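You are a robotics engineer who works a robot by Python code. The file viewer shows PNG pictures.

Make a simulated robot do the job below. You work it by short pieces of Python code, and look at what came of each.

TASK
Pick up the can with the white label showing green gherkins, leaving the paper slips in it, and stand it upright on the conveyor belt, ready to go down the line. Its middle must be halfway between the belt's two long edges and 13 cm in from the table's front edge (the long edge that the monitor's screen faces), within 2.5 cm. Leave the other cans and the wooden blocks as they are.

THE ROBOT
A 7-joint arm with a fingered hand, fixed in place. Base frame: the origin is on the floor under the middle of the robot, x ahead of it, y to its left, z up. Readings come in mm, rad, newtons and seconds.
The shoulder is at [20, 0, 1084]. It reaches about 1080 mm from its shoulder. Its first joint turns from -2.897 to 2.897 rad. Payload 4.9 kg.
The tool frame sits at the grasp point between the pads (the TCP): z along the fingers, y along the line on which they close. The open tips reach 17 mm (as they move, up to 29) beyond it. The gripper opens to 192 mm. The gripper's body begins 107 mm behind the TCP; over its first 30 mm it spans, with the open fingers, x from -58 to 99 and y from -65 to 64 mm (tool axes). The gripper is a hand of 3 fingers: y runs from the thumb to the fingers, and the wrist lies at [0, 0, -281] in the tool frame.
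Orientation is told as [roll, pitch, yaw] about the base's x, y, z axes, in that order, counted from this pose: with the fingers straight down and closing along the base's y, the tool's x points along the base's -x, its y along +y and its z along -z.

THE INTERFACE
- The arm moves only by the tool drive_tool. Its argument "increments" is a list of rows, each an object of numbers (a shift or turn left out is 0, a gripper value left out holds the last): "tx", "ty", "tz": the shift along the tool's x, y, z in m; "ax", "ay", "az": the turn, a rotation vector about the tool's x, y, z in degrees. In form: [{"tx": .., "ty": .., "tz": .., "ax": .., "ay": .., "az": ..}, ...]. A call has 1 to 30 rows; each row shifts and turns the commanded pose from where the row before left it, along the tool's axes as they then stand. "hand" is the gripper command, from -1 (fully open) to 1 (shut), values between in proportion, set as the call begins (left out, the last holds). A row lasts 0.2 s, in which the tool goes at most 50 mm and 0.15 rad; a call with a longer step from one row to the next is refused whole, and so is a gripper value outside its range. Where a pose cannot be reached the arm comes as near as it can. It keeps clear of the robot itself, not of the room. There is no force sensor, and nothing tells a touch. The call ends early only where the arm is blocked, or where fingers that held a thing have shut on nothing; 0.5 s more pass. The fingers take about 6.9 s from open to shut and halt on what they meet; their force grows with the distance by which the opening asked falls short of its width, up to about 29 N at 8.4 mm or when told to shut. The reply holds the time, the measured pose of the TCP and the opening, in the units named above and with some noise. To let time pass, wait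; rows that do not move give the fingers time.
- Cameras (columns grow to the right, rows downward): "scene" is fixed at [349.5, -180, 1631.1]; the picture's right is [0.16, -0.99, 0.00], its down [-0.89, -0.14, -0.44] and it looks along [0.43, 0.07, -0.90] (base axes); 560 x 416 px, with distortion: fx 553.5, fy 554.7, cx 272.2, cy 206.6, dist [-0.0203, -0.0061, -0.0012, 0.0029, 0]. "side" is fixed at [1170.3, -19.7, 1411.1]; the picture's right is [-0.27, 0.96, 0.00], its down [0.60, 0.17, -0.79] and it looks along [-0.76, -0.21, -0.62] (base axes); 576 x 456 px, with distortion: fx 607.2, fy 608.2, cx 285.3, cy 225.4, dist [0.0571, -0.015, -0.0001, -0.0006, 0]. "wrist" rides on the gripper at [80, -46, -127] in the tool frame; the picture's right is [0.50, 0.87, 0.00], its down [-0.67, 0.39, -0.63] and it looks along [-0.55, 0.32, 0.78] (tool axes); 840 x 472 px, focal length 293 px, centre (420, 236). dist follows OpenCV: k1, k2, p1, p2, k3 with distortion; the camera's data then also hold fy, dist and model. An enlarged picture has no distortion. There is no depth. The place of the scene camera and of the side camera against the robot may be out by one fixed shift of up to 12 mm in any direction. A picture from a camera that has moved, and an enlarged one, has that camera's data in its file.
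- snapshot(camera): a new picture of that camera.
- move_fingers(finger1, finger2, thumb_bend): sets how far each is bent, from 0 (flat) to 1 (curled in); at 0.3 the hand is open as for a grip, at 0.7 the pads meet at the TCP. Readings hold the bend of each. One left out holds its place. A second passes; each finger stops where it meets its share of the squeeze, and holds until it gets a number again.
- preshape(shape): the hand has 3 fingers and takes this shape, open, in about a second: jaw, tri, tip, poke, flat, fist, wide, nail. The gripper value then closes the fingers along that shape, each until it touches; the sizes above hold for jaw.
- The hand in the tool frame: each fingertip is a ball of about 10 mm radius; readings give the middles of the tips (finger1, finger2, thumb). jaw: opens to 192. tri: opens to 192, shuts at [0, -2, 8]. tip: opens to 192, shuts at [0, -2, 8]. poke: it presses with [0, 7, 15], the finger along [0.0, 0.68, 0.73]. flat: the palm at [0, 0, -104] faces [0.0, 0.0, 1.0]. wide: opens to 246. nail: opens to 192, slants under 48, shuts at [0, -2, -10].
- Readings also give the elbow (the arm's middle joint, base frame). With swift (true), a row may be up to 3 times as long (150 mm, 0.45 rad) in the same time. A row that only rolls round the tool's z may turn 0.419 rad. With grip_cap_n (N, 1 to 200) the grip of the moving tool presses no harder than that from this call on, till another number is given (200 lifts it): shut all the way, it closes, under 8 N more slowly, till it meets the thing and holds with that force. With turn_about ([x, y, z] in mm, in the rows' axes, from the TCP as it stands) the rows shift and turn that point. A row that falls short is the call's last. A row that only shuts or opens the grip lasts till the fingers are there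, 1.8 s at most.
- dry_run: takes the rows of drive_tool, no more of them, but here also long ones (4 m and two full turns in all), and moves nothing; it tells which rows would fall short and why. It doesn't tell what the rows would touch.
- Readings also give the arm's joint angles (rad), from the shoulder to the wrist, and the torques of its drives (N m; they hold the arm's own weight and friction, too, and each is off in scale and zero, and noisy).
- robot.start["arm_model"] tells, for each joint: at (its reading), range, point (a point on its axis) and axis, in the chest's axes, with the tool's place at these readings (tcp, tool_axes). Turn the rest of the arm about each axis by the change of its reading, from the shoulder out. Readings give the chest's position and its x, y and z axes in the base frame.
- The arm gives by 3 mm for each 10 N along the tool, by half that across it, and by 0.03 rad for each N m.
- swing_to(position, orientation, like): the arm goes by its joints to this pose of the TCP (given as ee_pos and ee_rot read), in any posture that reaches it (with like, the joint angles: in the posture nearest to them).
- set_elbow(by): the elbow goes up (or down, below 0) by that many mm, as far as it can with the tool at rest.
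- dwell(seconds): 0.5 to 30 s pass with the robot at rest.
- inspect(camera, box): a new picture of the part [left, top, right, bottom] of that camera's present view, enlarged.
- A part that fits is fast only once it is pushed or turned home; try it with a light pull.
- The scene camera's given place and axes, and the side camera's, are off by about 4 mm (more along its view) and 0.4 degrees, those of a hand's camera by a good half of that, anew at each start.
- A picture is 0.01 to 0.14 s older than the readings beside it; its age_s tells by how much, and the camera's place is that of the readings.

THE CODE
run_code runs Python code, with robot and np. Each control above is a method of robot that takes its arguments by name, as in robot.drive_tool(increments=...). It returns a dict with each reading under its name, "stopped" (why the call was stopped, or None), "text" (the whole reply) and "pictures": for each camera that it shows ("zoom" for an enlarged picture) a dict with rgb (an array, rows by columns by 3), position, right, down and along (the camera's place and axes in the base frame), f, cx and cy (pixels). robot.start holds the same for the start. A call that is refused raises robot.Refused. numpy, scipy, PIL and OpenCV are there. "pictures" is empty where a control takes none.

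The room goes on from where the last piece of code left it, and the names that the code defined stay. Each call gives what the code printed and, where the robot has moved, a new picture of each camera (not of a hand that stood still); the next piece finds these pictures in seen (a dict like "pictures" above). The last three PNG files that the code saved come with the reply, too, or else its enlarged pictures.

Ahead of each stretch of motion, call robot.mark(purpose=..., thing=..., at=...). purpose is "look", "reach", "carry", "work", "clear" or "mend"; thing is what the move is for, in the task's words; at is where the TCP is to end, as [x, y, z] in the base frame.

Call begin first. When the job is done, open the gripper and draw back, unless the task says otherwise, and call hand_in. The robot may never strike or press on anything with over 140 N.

Request:
begin()

```text
The code runs in /workdir/runs/start0.
time_s: 0.0
ee_pos: [468.0, 0.0, 1121.3]
ee_rot: [-0.002, 0.0, 0.0]
finger_gap: 192.2
shape: jaw
bend: [0.3, 0.3, 0.3]
fingertips: [[90.5, 52.7, 7.5], [-91.0, 53.4, 8.0], [0.2, -106.1, 8.4]]
joint angles: [-0.152, -0.127, 0.15, 1.738, 0.0, 1.381, -1.421]
joint torques: [0.54, -14.34, -19.5, -14.88, -0.97, 0.07, -0.1]
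elbow: [41.4, 1.9, 1442.9]
chest position: [0.9, 0.3, 1083.6]
chest axes: [[1.0, 0.0002, 0.0], [-0.0002, 1.0, 0.0], [0.0, 0.0, 1.0]]
at 0 s; pictures: scene, wrist, side
```

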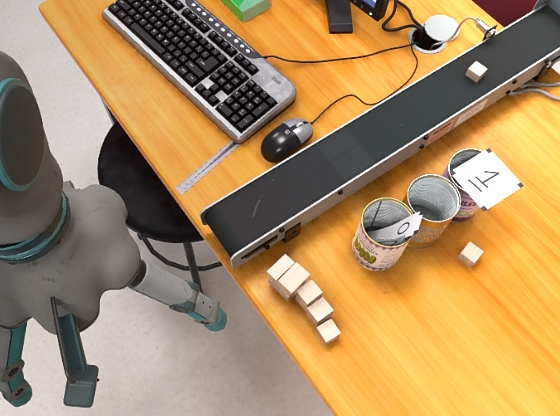

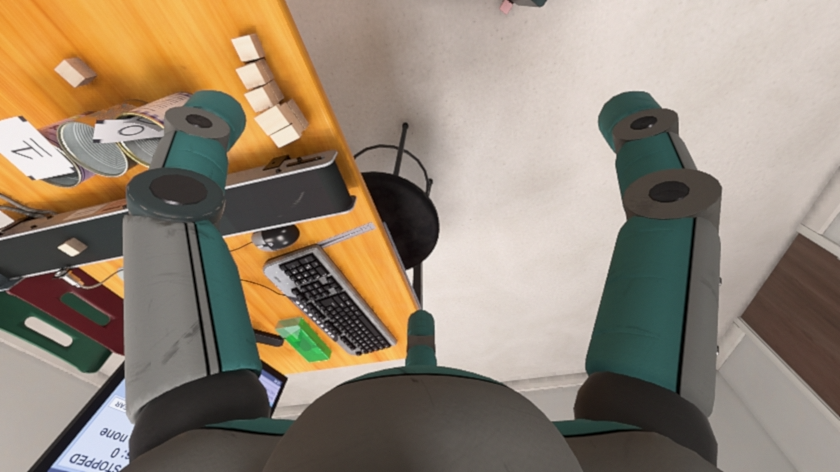

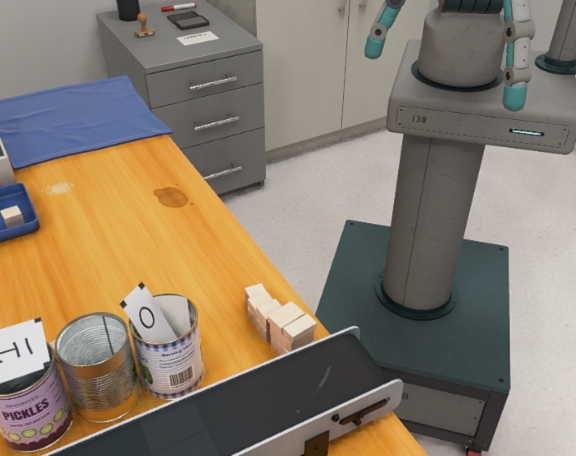

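```python
import numpy as np, cv2
from PIL import Image
print(robot.start.keys())
print(robot.start['arm_model'])
for k,p in robot.start['pictures'].items():
    print(k,{a:b for a,b in p.items() if a!='rgb'})
r=robot.inspect(camera='scene',box=[330,130,540,286])
z1=r['pictures']['zoom']; print({a:b for a,b in z1.items() if a!='rgb'}, z1['rgb'].shape)
r=robot.inspect(camera='side',box=[0,260,240,450])
z2=r['pictures']['zoom']; print({a:b for a,b in z2.items() if a!='rgb'}, z2['rgb'].shape)
```

```text
dict_keys(['stopped', 'text', 'time_s', 'ee_pos', 'ee_rot', 'finger_gap', 'shape', 'bend', 'fingertips', 'joint angles', 'joint torques', 'elbow', 'chest position', 'chest axes', 'pictures', 'arm_model'])
{'at': [-0.15115, -0.12811, 0.1508, 1.73765, -0.00017, 1.38125, -1.41983], 'range': [[-2.86234, 2.86234], [-1.46608, 2.05949], [-0.45379, 1.65806], [0.03491, 2.56563], [-2.86234, 2.86234], [-2.00713, 2.00713], [-3.00197, 3.00197]], 'point': [[20.0, 0.0, -173.2], [20.0, 0.0, 0.2], [-2.9, -3.5, 179.6], [40.3, 3.1, 359.5], [178.6, 24.1, 373.1], [467.0, -1.0, 319.1], [467.0, -1.0, 249.1]], 'axis': [[0.0, 0.0, -1.0], [-0.1506, 0.9886, 0.0], [-0.1506, 0.9886, 0.0], [-0.1506, 0.9886, 0.0], [0.9709, 0.1479, -0.1884], [-0.1506, 0.9886, -0.0001], [0.0001, -0.0001, -1.0]], 'slides': [False, False, False, False, False, False, False], 'tcp': [467.0, -1.0, 37.9], 'tool_axes': [[-1.0, -0.0002, -0.0001], [-0.0002, 1.0, -0.0001], [0.0001, -0.0001, -1.0]]}
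scene {'position': array([ 349.5, -180. , 1631.1]), 'right': array([ 0.1591, -0.9873,  0.    ]), 'down': array([-0.8889, -0.1433, -0.4351]), 'along': array([ 0.4296,  0.0692, -0.9004]), 'f': 553.5, 'cx': 272.2, 'cy': 206.6, 'fy': 554.7, 'dist': array([-0.0203, -0.0061, -0.0012,  0.0029,  0.    ]), 'model': 'radial', 'age_s': 0.044}
wrist {'position': array([ 387.5,  -47.1, 1247.7]), 'right': array([-5.007e-01,  8.656e-01, -5.000e-04]), 'down': array([0.6705, 0.3882, 0.6322]), 'along': array([ 0.5474,  0.3163, -0.7748]), 'f': 293.4, 'cx': 420.0, 'cy': 236.0, 'age_s': 0.045}
side {'position': array([1170.3,  -19.7, 1411.1]), 'right': array([-0.2702,  0.9628,  0.    ]), 'down': array([ 0.5958,  0.1672, -0.7855]), 'along': array([-0.7563, -0.2122, -0.6188]), 'f': 607.2, 'cx': 285.3, 'cy': 225.4, 'fy': 608.2, 'dist': array([ 0.0571, -0.015 , -0.0001, -0.0006,  0.    ]), 'model': 'radial', 'age_s': 0.039}
{'position': array([ 349.5, -180. , 1631.1]), 'right': array([ 0.1591, -0.9873,  0.    ]), 'down': array([-0.8889, -0.1433, -0.4351]), 'along': array([ 0.4296,  0.0692, -0.9004]), 'f': 1466.5, 'cx': -151.9, 'cy': 202.4, 'age_s': 0.044} (414, 560, 3)
{'position': array([1170.3,  -19.7, 1411.1]), 'right': array([-0.2702,  0.9628,  0.    ]), 'down': array([ 0.5958,  0.1672, -0.7855]), 'along': array([-0.7563, -0.2122, -0.6188]), 'f': 1464.5, 'cx': 681.9, 'cy': -82.5, 'age_s': 0.039} (454, 576, 3)
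at 0 s; pictures: 002_zoom.png, 003_zoom.png
```

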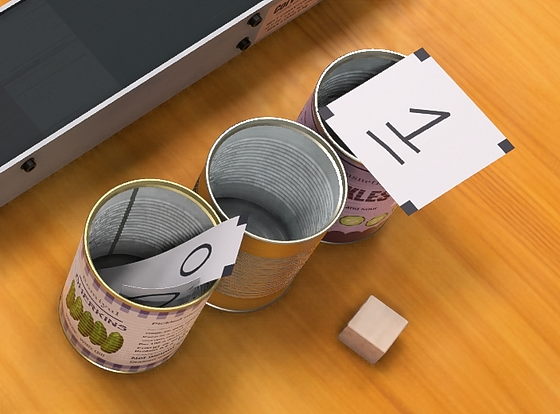

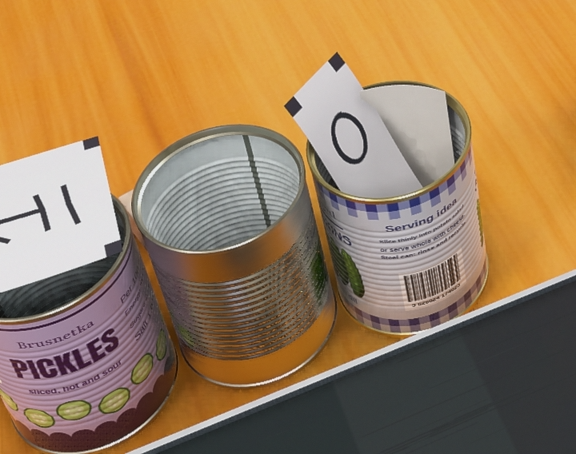

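```python
def ray(c,u,v):
    if c.get('dist') is not None:
        K=np.array([[c['f'],0,c['cx']],[0,c['fy'],c['cy']],[0,0,1.]])
        x,y=cv2.undistortPoints(np.array([[[u,v]]],float),K,np.array(c['dist'],float))[0,0]
    else:
        x,y=(u-c['cx'])/c['f'],(v-c['cy'])/c['f']
    d=x*np.array(c['right'])+y*np.array(c['down'])+np.array(c['along'])
    return np.array(c['position'],float),d/np.linalg.norm(d)
def proj(c,P):
    P=np.atleast_2d(P).astype(float)-c['position']
    X=np.c_[P@c['right'],P@c['down'],P@c['along']]
    if c.get('dist') is not None:
        K=np.array([[c['f'],0,c['cx']],[0,c['fy'],c['cy']],[0,0,1.]])
        return cv2.projectPoints(X,np.zeros(3),np.zeros(3),K,np.array(c['dist'],float))[0][:,0]
    return np.c_[X[:,0]/X[:,2]*c['f']+c['cx'],X[:,1]/X[:,2]*c['f']+c['cy']]
def atz(c,u,v,z):
    o,d=ray(c,u,v); return o+d*(z-o[2])/d[2]
def tri(*obs):
    A=np.zeros((3,3));b=np.zeros(3);R=[]
    for c,u,v in obs:
        o,d=ray(c,u,v);M=np.eye(3)-np.outer(d,d);A+=M;b+=M@o;R.append((o,M))
    P=np.linalg.solve(A,b)
    return P.round(1),[round(float(np.linalg.norm(M@(P-o))),1) for o,M in R]
def zoom(cam,box):
    return robot.inspect(camera=cam,box=box)['pictures']['zoom']
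def save(c,name,s=2):
    im=cv2.resize(np.ascontiguousarray(c['rgb']),None,fx=s,fy=s,interpolation=cv2.INTER_CUBIC)
    Image.fromarray(im).save(name)
zA=zoom('scene',[335,185,455,275]);save(zA,'a.png')
zB=zoom('side',[85,275,250,405]);save(zB,'b.png')
zC=zoom('wrist',[0,70,240,205]);save(zC,'c.png',1.5)
```

```text
at 0 s; pictures: a.png, b.png, c.png
```

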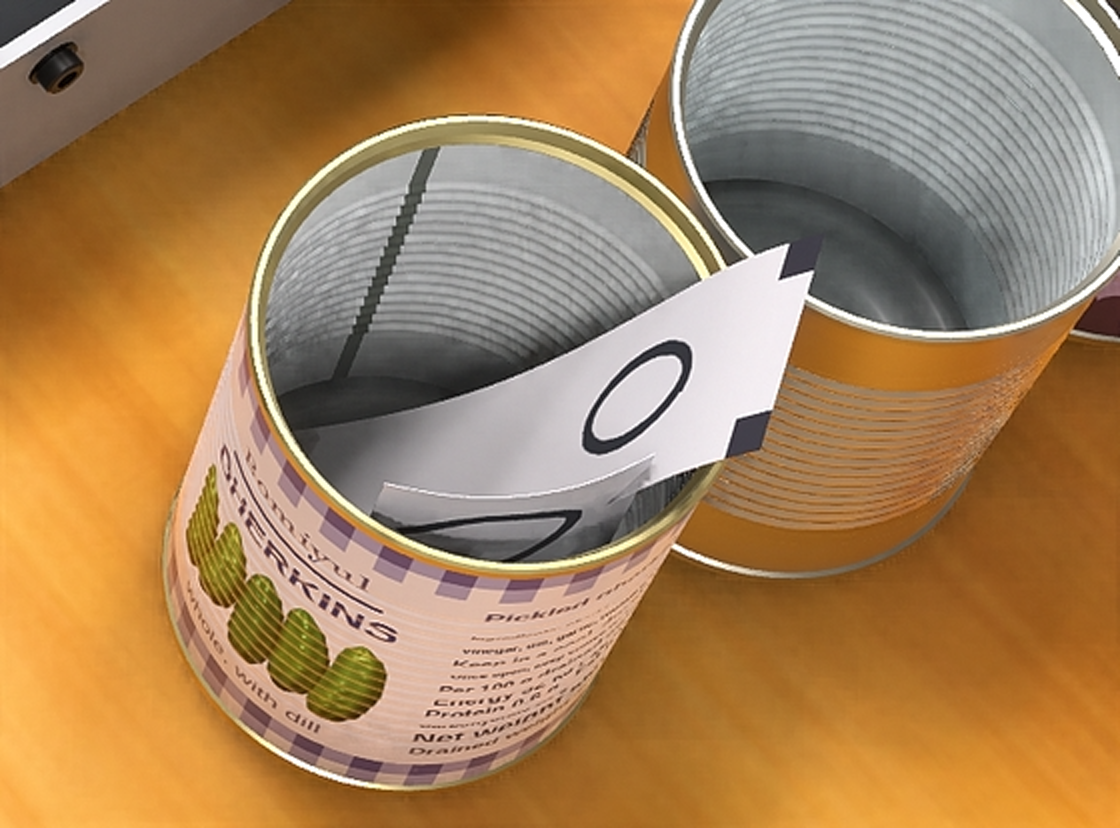

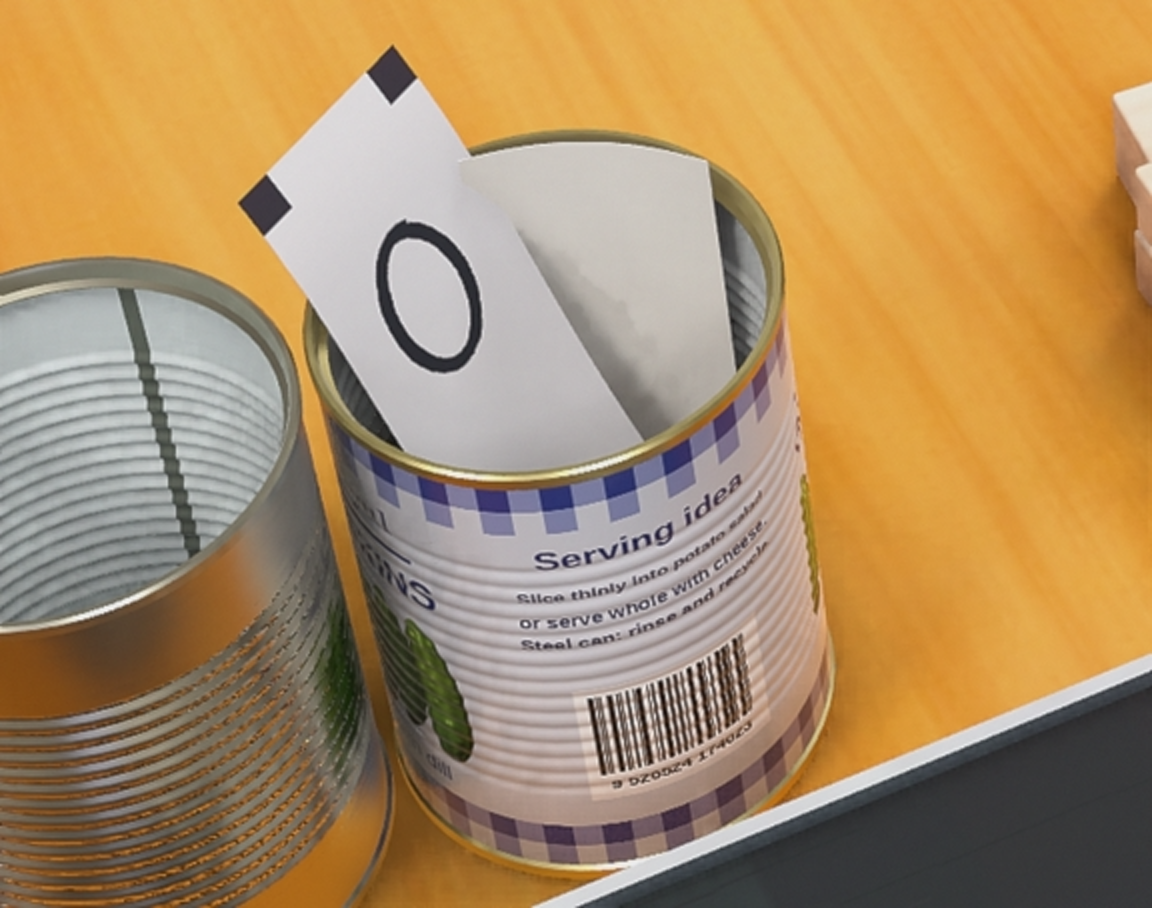

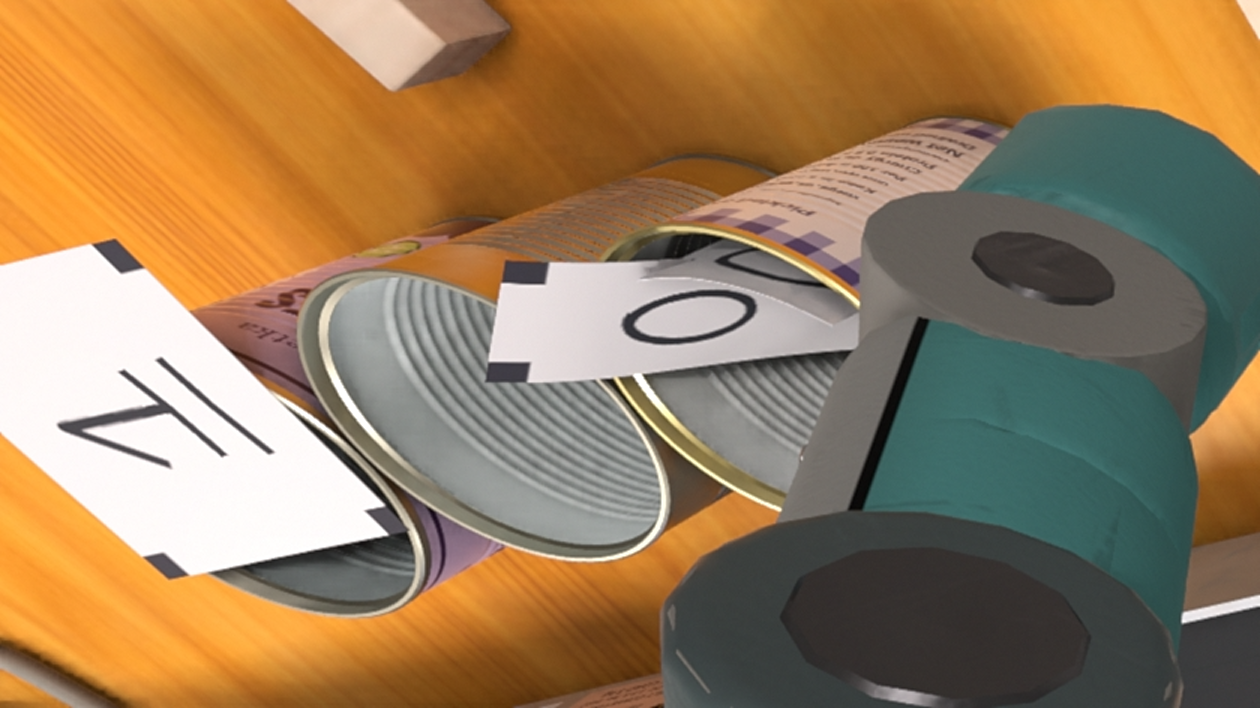

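```python
from scipy.optimize import least_squares
def px(u,v,s): return ((u+.5)/s-.5,(v+.5)/s-.5)
for a,b,c in [((824,237),(238,203),(486,381)),((762,450),(393,44),(504,261)),((385,484),(708,159),(836,323))]:
    print(tri((zA,*px(*a,2)),(zB,*px(*b,2))),tri((zA,*px(*a,2)),(zB,*px(*b,2)),(zC,*px(*c,1.5))))
def fitcirc(sets,x0):
    def f(p):
        r=[]
        for c,s,pts in sets:
            for u,v in pts:
                P=atz(c,*px(u,v,s),p[2]); r.append(np.hypot(P[0]-p[0],P[1]-p[1])-p[3])
        return r
    s=least_squares(f,x0); return s.x.round(1),np.round(s.fun,1)
rimA=[(480,115),(380,136),(300,196),(257,270),(248,335),(268,420),(330,503),(420,560),(520,578),(600,565),(680,520),(700,228),(640,168),(560,127)]
rimB=[(580,129),(680,145),(750,188),(785,265),(770,345),(700,428),(620,473),(520,491),(420,472),(340,420),(304,345),(490,143)]
rimC=[(680,222),(760,237),(830,277),(620,243),(640,422),(700,470),(770,507)]
print(fitcirc([(zA,2,rimA),(zB,2,rimB)],[700,-300,850,40]))
print(fitcirc([(zA,2,rimA),(zB,2,rimB),(zC,1.5,rimC)],[700,-300,850,40]))
botA=[(163,570),(180,650),(240,730),(320,775),(410,791),(500,775),(570,725)]
botB=[(400,770),(440,826),(500,863),(560,877),(790,785),(822,735),(836,670)]
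print(fitcirc([(zA,2,botA),(zB,2,botB)],[700,-300,750,40]))
zD=zoom('scene',[170,140,370,290]);save(zD,'a.png')
zE=zoom('side',[225,270,445,445]);save(zE,'b.png')
zF=zoom('wrist',[200,20,560,222]);save(zF,'c.png',1.5)
```

```text
(array([ 731.9, -346.2,  890.7]), [0.7, 0.7]) (array([ 730. , -345.9,  882.7]), [5.2, 5.5, 8.2])
(array([ 691.6, -337.2,  893.2]), [0.3, 0.3]) (array([ 689.6, -336.6,  885.7]), [5.0, 5.2, 8.0])
(array([ 685.2, -282.1,  873.5]), [0.7, 0.7]) (array([ 682.7, -281. ,  865.9]), [5.3, 5.2, 8.1])
(array([ 717.1, -299.6,  865. ,   41.6]), array([ 0.3,  0. , -0.4, -0. ,  0.2,  0.3,  0.2,  0.4,  0.1, -0.4, -0.7,
       -0.9, -0.3,  0.3,  0.6,  0.3, -0. , -1. , -1.1, -0.2,  0.9,  1. ,
       -0.1, -0.3,  0.3,  0.6]))
(array([ 713.9, -299.9,  858.9,   41.4]), array([  6.9,   5.6,   3.2,   1.3,  -0.3,  -2.3,  -4.3,  -5.1,  -5.4,
        -4.8,  -3.4,   4.3,   6. ,   7.1,   4. ,   2.5,   0.8,  -1.9,
        -3.1,  -2.9,  -1.6,  -0.8,  -0.7,   0.6,   2.7,   4.5,   2.3,
         7.2,   9.1,  -4.1, -10.3,  -9.9,  -6.9]))
(array([ 717.4, -299.8,  759.1,   41.6]), array([ 0.6,  1. ,  0.8,  0. , -0.3, -0.1, -0.3,  0.3, -0. ,  0.1,  0.2,
       -0.7, -0.8, -0.7]))
at 0 s; pictures: a.png, b.png, c.png
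```

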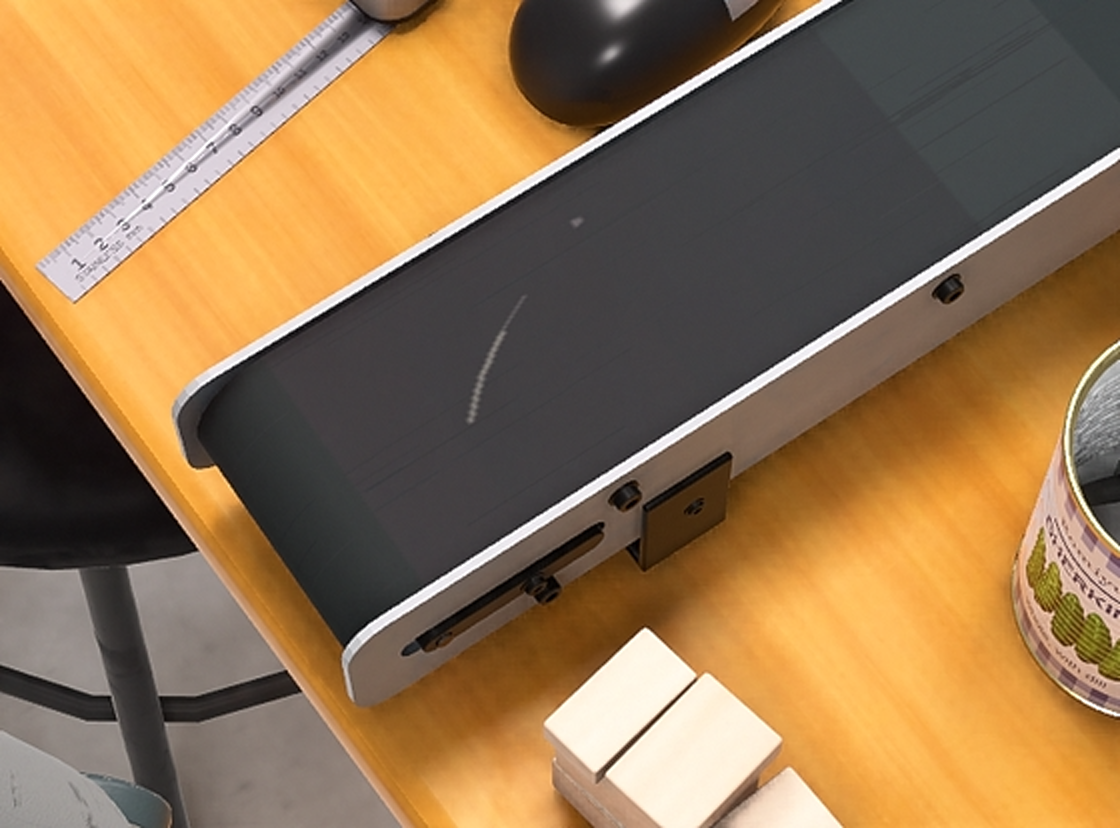

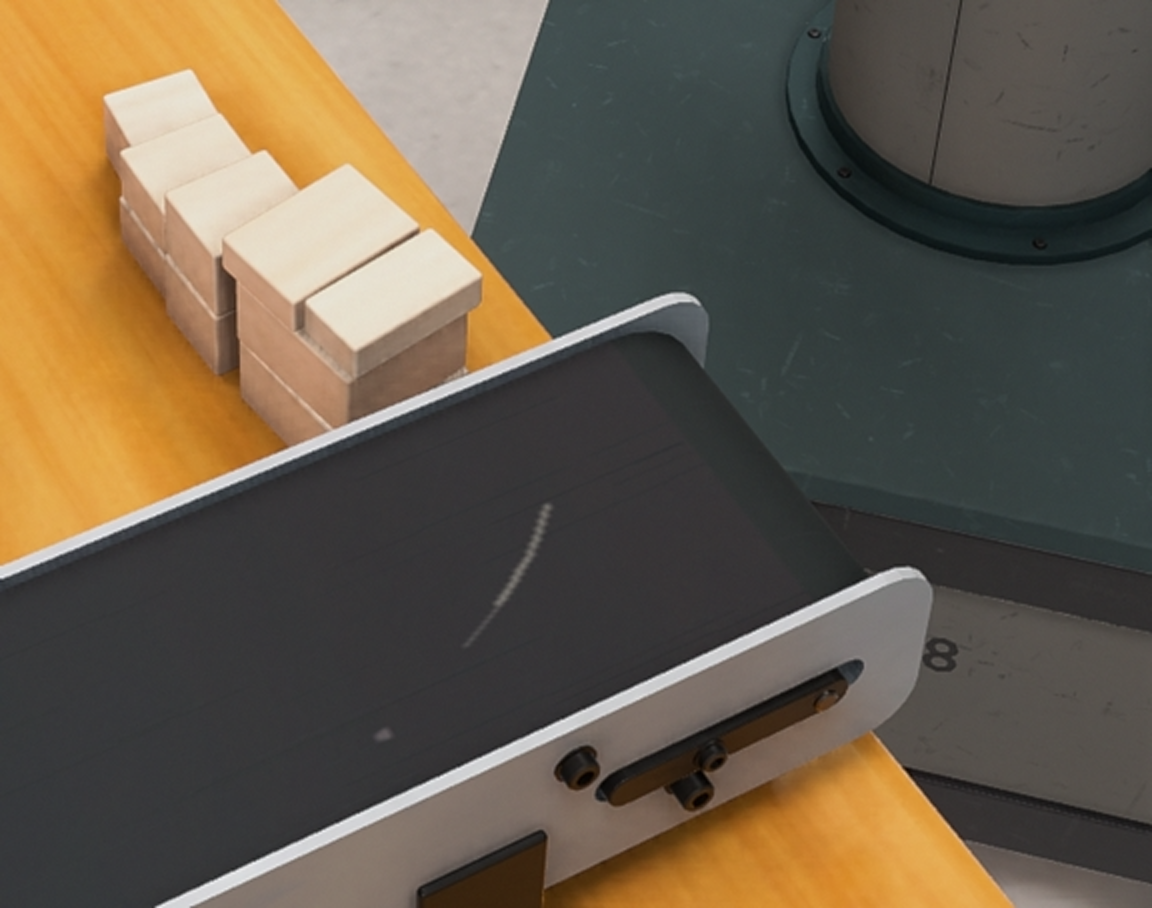

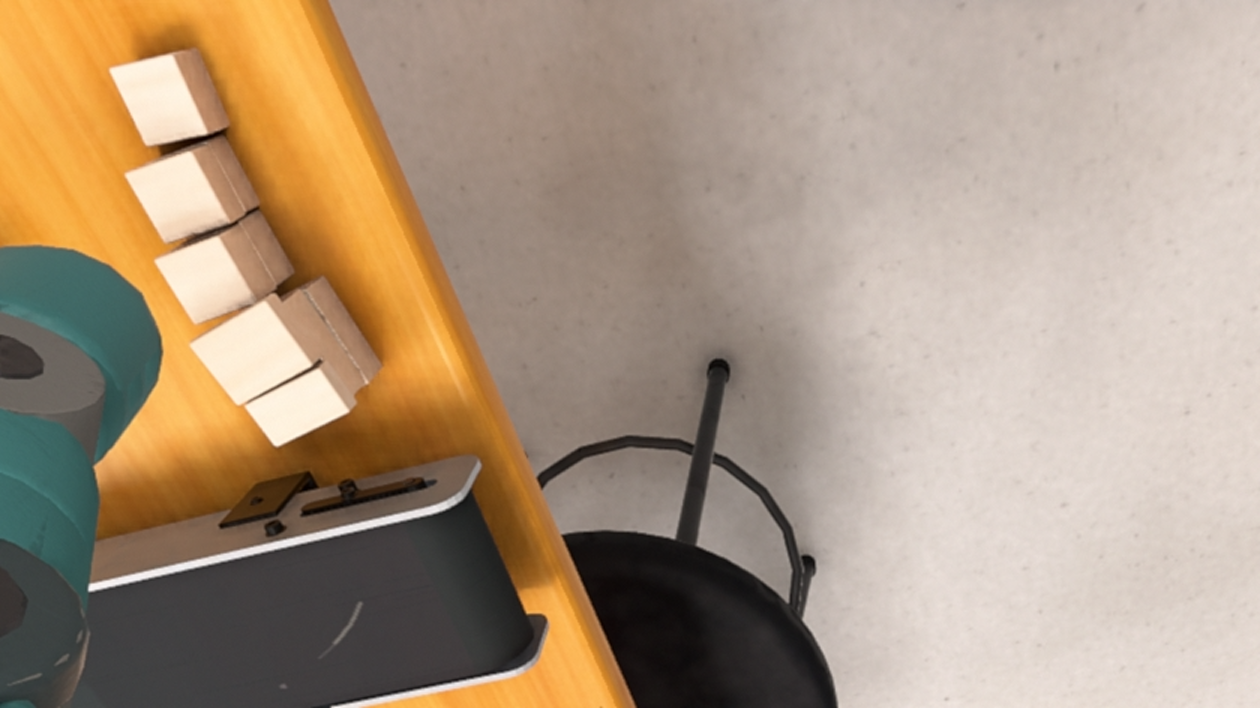

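```python
S=robot.start
def Rtool(rpy):
    from scipy.spatial.transform import Rotation as Ro
    return Ro.from_euler('xyz',rpy).as_matrix()@np.diag([-1,1,-1.])
R0=Rtool(S['ee_rot']);p0=np.array(S['ee_pos'])
tips=np.array([[92,53,8],[-92,53,8],[0,-106,8.]])@R0.T+np.array([467.5,-.5,1121.5])
print(tips)
zG=zoom('scene',[0,230,250,416]);zH=zoom('side',[350,0,560,166])
def over(c,P,name,s=2,rad=None):
    im=cv2.resize(np.ascontiguousarray(c['rgb']),None,fx=s,fy=s,interpolation=cv2.INTER_CUBIC)
    for Q,(u,v) in zip(P,proj(c,P)):
        uu,vv=int(round((u+.5)*s-.5)),int(round((v+.5)*s-.5))
        cv2.circle(im,(uu,vv),2,(255,0,0),-1)
        if rad: cv2.circle(im,(uu,vv),int(rad*c['f']*s/((Q-c['position'])@c['along'])),(255,0,0),1)
    Image.fromarray(im).save(name)
over(zG,tips,'a.png',2,10);over(zH,tips,'b.png',2,10);over(S['pictures']['wrist'],tips,'c.png',1.5,10)
```

```text
[[ 375.5          52.48389401 1113.39401607]
 [ 559.5          52.48389401 1113.39401607]
 [ 467.5        -106.51578799 1113.71201586]]
at 0 s; pictures: a.png, b.png, c.png
```

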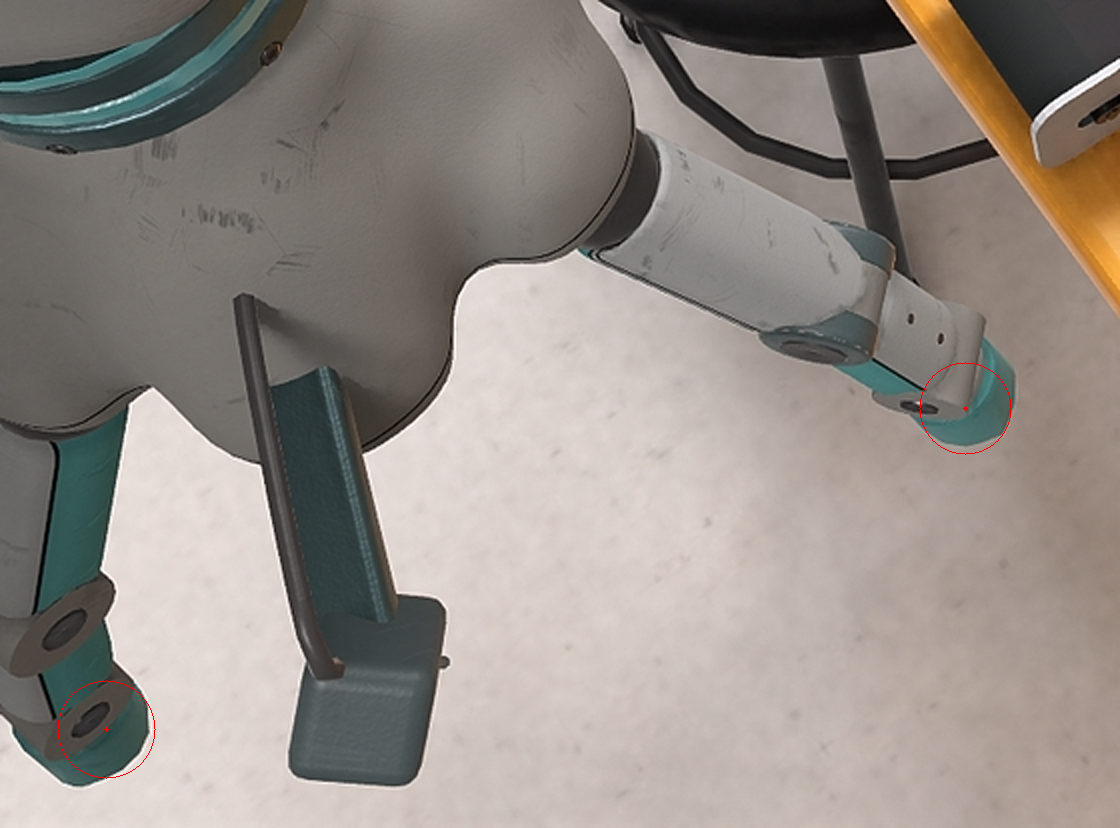

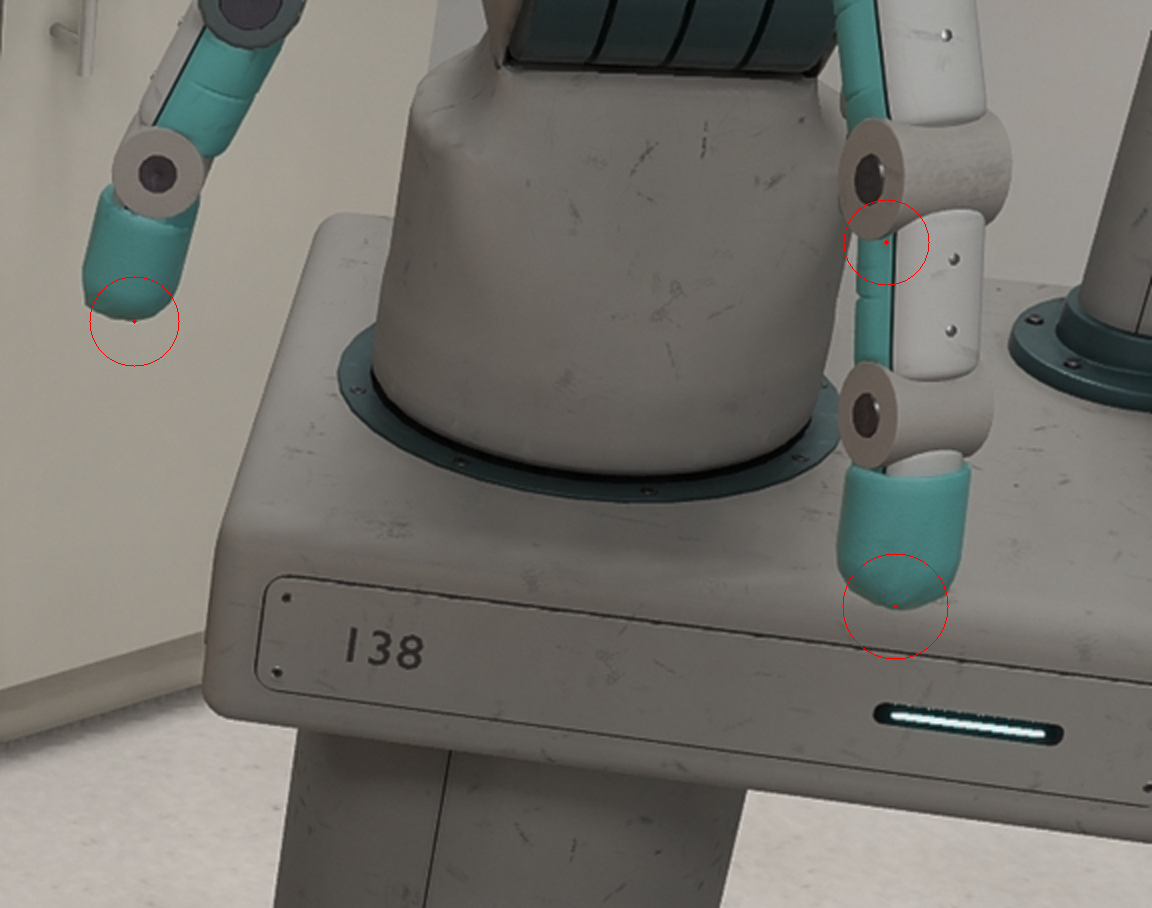

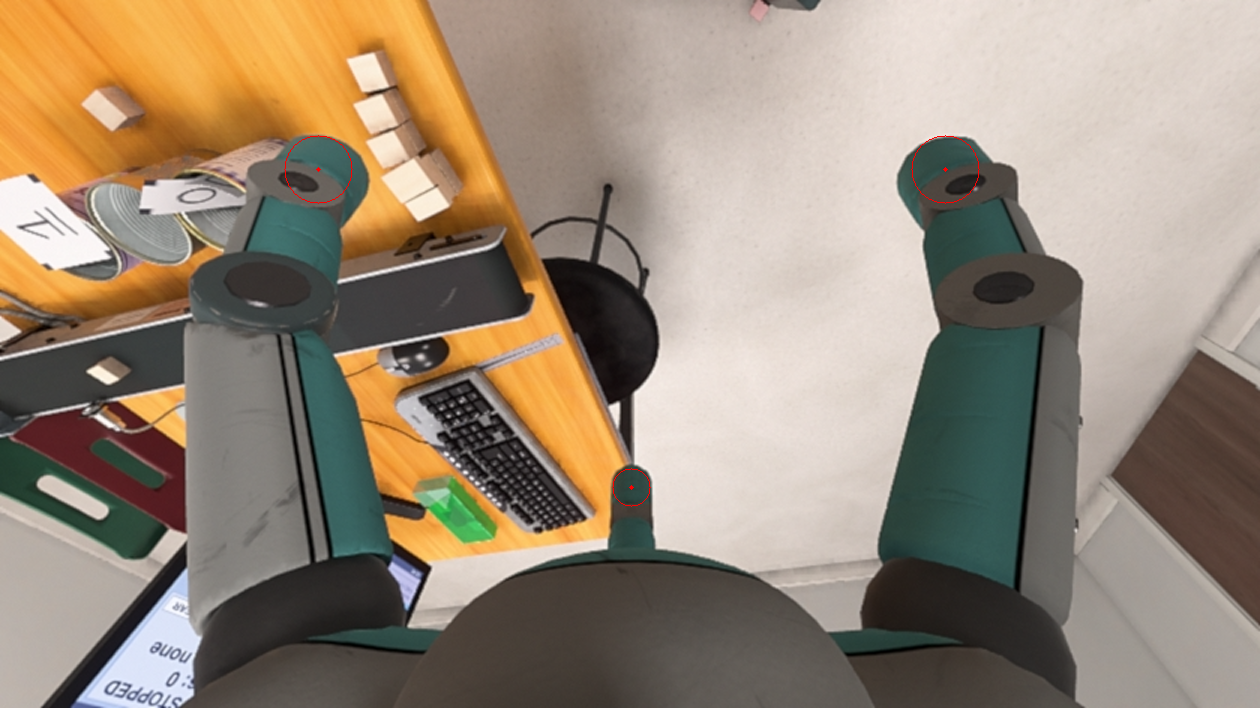

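```python
from scipy.spatial.transform import Rotation as Ro
def corr(c,x):
    R=Ro.from_rotvec(np.radians(x[3:6])).as_matrix(); d=dict(c)
    d['position']=np.array(c['position'])+x[:3]
    for k in('right','down','along'): d[k]=R@np.array(c[k])
    return d
pts=[]
for a,b,c in [((824,237),(238,203),(486,381)),((762,450),(393,44),(504,261)),((385,484),(708,159),(836,323))]:
    pts.append([(0,zA,px(*a,2)),(1,zB,px(*b,2)),(2,zC,px(*c,1.5))])
for a,b,c in [((577,222),(383,735),(283,686)),((471,421),(547,507),(360,603)),((525,295),(465,647),(320,658)),
  ((645,628),(355,352),(277,446)),((697,676),(305,301),(245,405)),((596,781),(430,229),(322,365)),((544,725),(482,275),(351,410)),((782,741),(222,238),(191,343))]:
    pts.append([(0,zD,px(*a,2)),(1,zE,px(*b,2)),(2,zF,px(*c,1.5))])
known=[(1,zH,px(130,273,2),tips[2]),(1,zH,px(897,553,2),tips[1]),(0,zG,px(963,398,2),tips[2]),(0,zG,px(97,733,2),tips[0])]
def camx(x): return [np.r_[x[0:3]+x[18:21],x[3:6]],np.r_[x[6:9]+x[18:21],x[9:12]],x[12:18]]
def perp(c,uv,P):
    o,d=ray(c,*uv);e=P-o;return e-d*(e@d)
def res(x):
    cx=camx(x);r=[]
    for i,ob in enumerate(pts):
        P=x[21+3*i:24+3*i]
        for k,c,uv in ob: r+=list(perp(corr(c,cx[k]),uv,P)/0.6)
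    for k,c,uv,P in known: r+=list(perp(corr(c,cx[k]),uv,P)/1.5)
    r+=list(x[0:3]/3)+list(x[3:6]/.25)+list(x[6:9]/3)+list(x[9:12]/.25)+list(x[12:15]/1.7)+list(x[15:18]/.17)+list(x[18:21]/6)
    return np.array(r)
x0=np.r_[np.zeros(21),np.concatenate([tri(*[(c,*uv) for k,c,uv in ob])[0] for ob in pts])]
sol=least_squares(res,x0);CX=camx(sol.x)
print(np.round(CX,2),sol.x[18:21],sol.cost);print(sol.x[21:].reshape(-1,3).round(1))
sc=lambda c:corr(c,CX[0]);sd=lambda c:corr(c,CX[1]);wr=lambda c:corr(c,CX[2])
print(fitcirc([(sc(zA),2,rimA),(sd(zB),2,rimB),(wr(zC),1.5,rimC)],[700,-300,850,40]))
print(fitcirc([(sc(zA),2,botA),(sd(zB),2,botB)],[700,-300,750,40]))
zI=zoom('wrist',[20,330,300,472]);save(zI,'a.png',1.2)
zJ=zoom('scene',[380,0,560,134]);save(zJ,'b.png')
save(S['pictures']['scene'],'c.png',2.5)
```

```text
[[  1.85   2.07 -11.     0.02   0.2   -0.32]
 [  2.37   1.86  -9.37   0.22  -0.05   0.06]
 [ -0.34  -0.92   2.13  -0.13  -0.09   0.06]] [ 1.87449555  1.74812348 -9.04975908] 8.256844643512668
[[ 731.6 -346.   875.5]
 [ 691.2 -336.8  878.4]
 [ 684.6 -281.2  858.2]
 [ 778.4 -112.2  818.3]
 [ 709.5  -91.8  818.3]
 [ 751.8 -100.6  818.1]
 [ 661.  -149.9  799.7]
 [ 648.7 -166.5  800.2]
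 [ 614.6 -142.4  798.4]
 [ 627.7 -125.7  799.7]
 [ 633.4 -192.8  799.5]]
(array([ 717.1, -299.1,  850.4,   41.9]), array([-0.3, -0.8, -1.3, -0.8, -0.5, -0.2, -0.1,  0.4,  0.3,  0. , -0.2,
       -0.9, -0.5, -0.2,  0.3,  0.5,  0.6, -0.1, -0.1,  0.6,  1.5,  1.3,
       -0.1, -0.8, -0.6, -0.2, -0.1,  0.6, -0.2, -1.1,  2.3,  0.9, -0.1]))
(array([ 717.1, -299. ,  742.7,   41.8]), array([-0.3,  0. ,  0. , -0.4, -0.3,  0.3,  0.4, -0.2, -0.4,  0. ,  0.3,
        0.1,  0.1,  0.3]))
at 0 s; pictures: a.png, b.png, c.png
```

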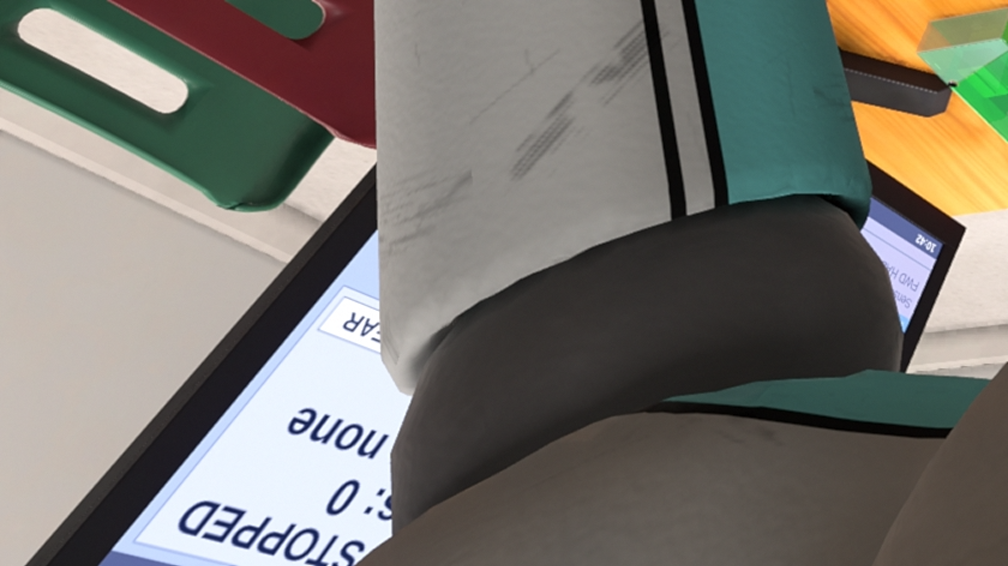

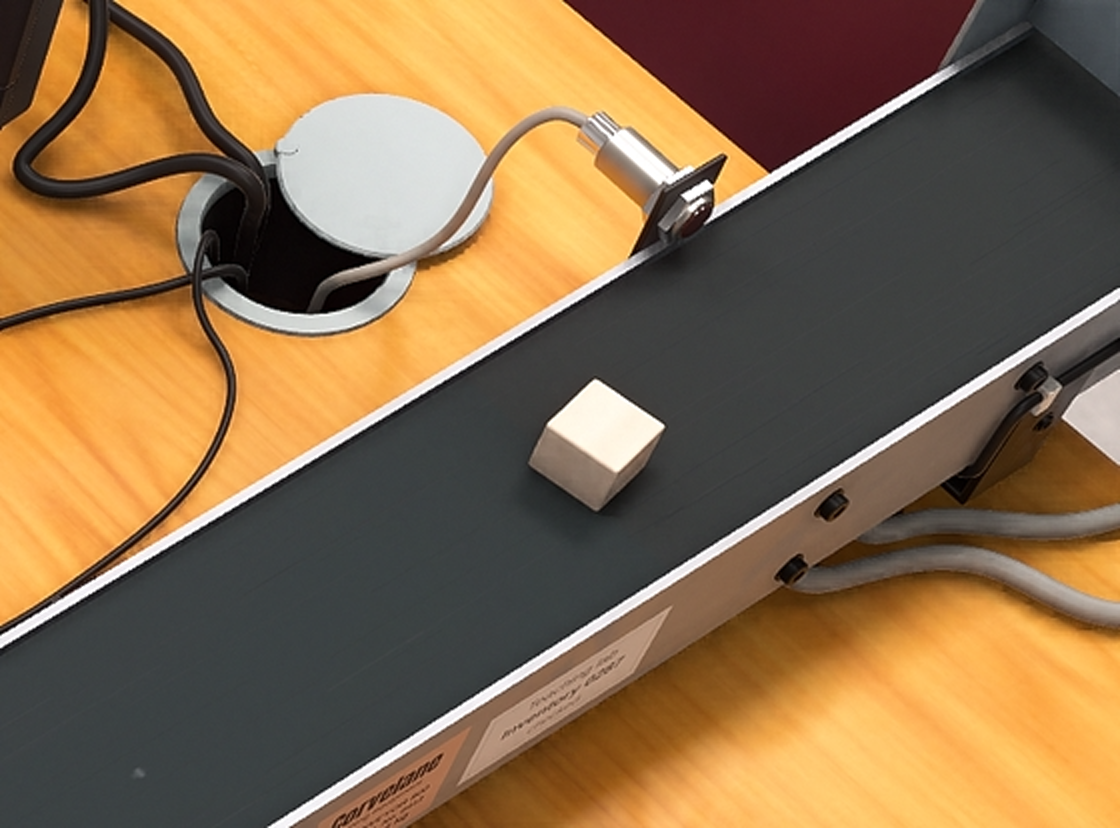

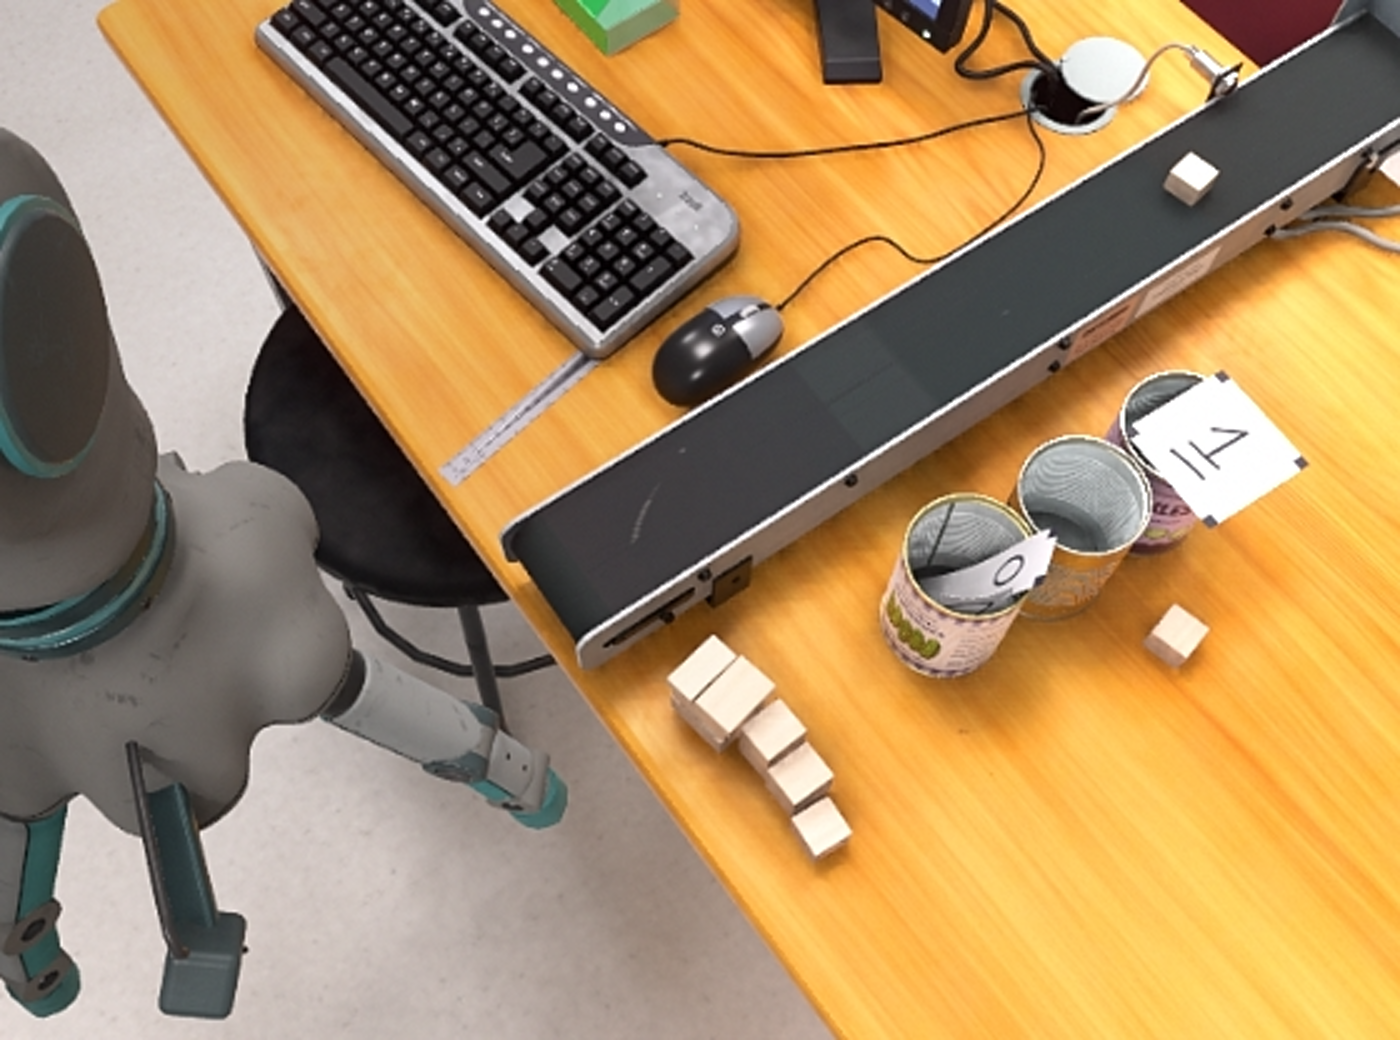

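```python
ZT=741.5;ZB=818.2
scene=sc(S['pictures']['scene']);side=sd(S['pictures']['side'])
E=np.array([atz(sd(zE),*px(u,v,2),ZT-1) for u,v in [(277,0),(400,152),(550,337),(874,733),(1014,906)]]+[atz(side,172,138,ZT-1)])
print(E.round(1))
E2=np.array([atz(sc(zD),*px(u,v,2),ZT-22) for u,v in [(0,283),(198,549),(398,826)]]);print(E2.round(1))
def line(P):
    m=P[:,:2].mean(0);u=np.linalg.svd(P[:,:2]-m)[2][0];return m,u
m,e=line(E); e=e*np.sign(e[0]); n=np.array([e[1],-e[0]])
print(m,e,n,(E[:,:2]-m)@n,(E2[:,:2]-m)@n,np.degrees(np.arctan2(n[1],n[0])))
def tc(P): P=np.atleast_2d(P); return np.c_[(P[:,:2]-m)@e,(P[:,:2]-m)@n].round(1)
for z in (820,822,824):
  print(z)
  print('far scene',tc(np.array([atz(sc(zD),*px(u,v,2),z) for u,v in [(215,372),(500,202),(830,4)]])).tolist())
  print('near scene',tc(np.array([atz(sc(zD),*px(u,v,2),z) for u,v in [(385,622),(700,421),(1115,159)]])).tolist())
  print('far side',tc(np.array([atz(sd(zE),*px(u,v,2),z) for u,v in [(880,581),(500,756),(175,905)]])).tolist())
  print('near side',tc(np.array([atz(sd(zE),*px(u,v,2),z) for u,v in [(650,305),(300,449),(5,572)]])).tolist())
print(fitcirc([(sc(z1),1,[(275,117),(226,132),(205,170),(218,212),(260,239),(300,241),(335,221),(348,185),(335,145),(305,123)]),(sd(z2),1,[(230,124),(165,143),(132,190),(150,238),(200,254),(260,238),(298,205),(305,170),(280,135)])],[770,-370,850,40]))
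print(fitcirc([(sc(z1),1,[(370,48),(335,62),(313,100),(323,135),(350,160),(400,53)]),(sd(z2),1,[(10,322),(70,312),(120,280),(137,240),(122,203)])],[820,-440,850,40]))
print(tc(np.array([717.1,-299.1])))
print(atz(scene,470,251,ZT+25),atz(scene,328,330,ZT+25))
print('monitor corner',tri((scene,380,20),(wr(S['pictures']['wrist']),160,322)))
```

```text
[[ 481.  -223.   740.5]
 [ 533.8 -170.4  740.5]
 [ 591.  -113.2  740.5]
 [ 692.9  -10.4  740.5]
 [ 730.6   27.2  740.5]
 [ 144.9 -556.1  740.5]]
[[779.1  81.9 719.5]
 [695.9  -2.6 719.5]
 [616.  -81.8 719.5]]
[ 529.01730845 -174.31955115] [0.70859812 0.70561229] [ 0.70561229 -0.70859812] [ 0.65605094  0.56455048  0.39450893 -0.52779265 -0.55596917 -0.53134853] [-5.09123556 -3.87107581 -4.22900606] -45.120968626342055
820
far scene [[242.0, 17.1], [239.1, 116.6], [235.8, 239.2]]
near scene [[149.1, 13.1], [146.6, 121.6], [142.3, 274.6]]
far side [[240.8, 15.7], [238.2, 113.5], [236.0, 189.6]]
near side [[147.8, 14.9], [145.5, 110.7], [144.1, 185.1]]
822
far scene [[241.1, 16.7], [238.2, 116.0], [234.9, 238.3]]
near scene [[148.4, 12.8], [145.9, 121.0], [141.6, 273.6]]
far side [[241.9, 16.8], [239.3, 114.3], [237.1, 190.2]]
near side [[149.3, 16.0], [146.9, 111.5], [145.5, 185.7]]
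824
far scene [[240.2, 16.4], [237.3, 115.4], [234.0, 237.4]]
near scene [[147.7, 12.4], [145.2, 120.3], [140.9, 272.6]]
far side [[243.0, 17.9], [240.4, 115.1], [238.3, 190.7]]
near side [[150.7, 17.1], [148.4, 112.3], [147.0, 186.2]]
(array([ 769.3, -366.2,  851.3,   41.9]), array([-0.9, -1.6, -0.3,  0.8, -0.2, -0.6, -0.8, -0.4,  1.5,  0.7, -0.3,
        2.1, -0.4, -1.3,  0.2,  0.9,  1.6, -0. , -1. ]))
(array([ 826.7, -427. ,  849.2,   41.9]), array([ 0.9, -2.2, -1.9, -1. , -0.3,  1.3, -1.9,  0.6,  3.3,  1.7, -0.5]))
[[ 45.2 221.1]]
[ 725.08405298 -448.55190744  766.5       ] [ 559.80750097 -231.97042004  766.5       ]
monitor corner (array([1063. , -245.9,  913.2]), [6.5, 6.5])
at 0 s; pictures: none, as the robot has not moved
```

```python
W0=wr(S['pictures']['wrist'])
for a,b in [((810,349),(267,287)),((918,407),(298,180))]:
    P,er=tri((sc(zG),*px(*a,2)),(W0,*px(*b,1.5)));print(R0.T@(P-p0),er)
def meas(nr=6):
    rs=[robot.snapshot(camera='side') for _ in range(nr)]
    if 'ee_pos' not in rs[0]: print(rs[0]['text']); return None
    return np.mean([r['ee_pos'] for r in rs],0),np.mean([r['ee_rot'] for r in rs],0)
print(meas())
def rows_for(poses,p,R):
    rows=[]
    for q,rpy in poses:
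        Q=Rtool(rpy);t=R.T@(np.array(q)-p)/1000;a=np.degrees(Ro.from_matrix(R.T@Q).as_rotvec())
        rows.append(dict(zip(('tx','ty','tz','ax','ay','az'),map(float,np.r_[t,a]))));p,R=np.array(q,float),Q
    return rows
from math import comb
def bez(C,N,r0,r1):
    C=np.array(C,float);k=len(C)-1;t=np.linspace(0,1,600)[:,None]
    B=sum(comb(k,i)*t**i*(1-t)**(k-i)*C[i] for i in range(k+1))
    return along(B,N,r0,r1)
def along(B,N,r0,r1):
    L=np.r_[0,np.cumsum(np.linalg.norm(np.diff(B,axis=0),axis=1))];out=[]
    for i in range(1,N+1):
        s=.5-.5*np.cos(np.pi*i/N)
        out.append((np.array([np.interp(s*L[-1],L,B[:,j]) for j in range(3)]),np.array(r0)*(1-s)+np.array(r1)*s))
    return out
CAN=np.array([717.1,-299.1]);YAW=np.radians(-22)
TGT=m+192.1*e+128.5*n;print(TGT)
pc=np.array([467.5,-.5,1121.5]);rc=np.zeros(3)
path=bez([pc,[560,-110,1075],[*CAN,1000],[*CAN,925]],16,rc,[0,0,YAW])
rows=rows_for(path+[([*CAN,830],[0,0,YAW]),([*CAN,945],[0,0,YAW]),([*TGT,945],[0,0,YAW]),([*TGT,906],[0,0,YAW]),([*TGT,1030],[0,0,YAW])],pc,Rtool(rc))
print([round(1000*np.linalg.norm([r['tx'],r['ty'],r['tz']])) for r in rows])
print(robot.dry_run(increments=rows)['text'])
```

```text
[ 10.9        -85.41562932 -57.72928431] [0.0, 0.0]
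[   9.7        -100.93699818  -18.39816293] [0.0, 0.0]
taken
None
[ 755.81018657 -129.82628833]
[4, 13, 21, 28, 34, 39, 42, 44, 44, 42, 39, 34, 28, 21, 13, 4, 95, 115, 174, 39, 124]
every row is in reach
fingertips at the last pose, as now bent (base frame): [[691.0, -47.0, 1022.0], [860.0, -115.0, 1022.0], [716.0, -229.0, 1022.0]]
at 0 s; pictures: scene, wrist, side
```

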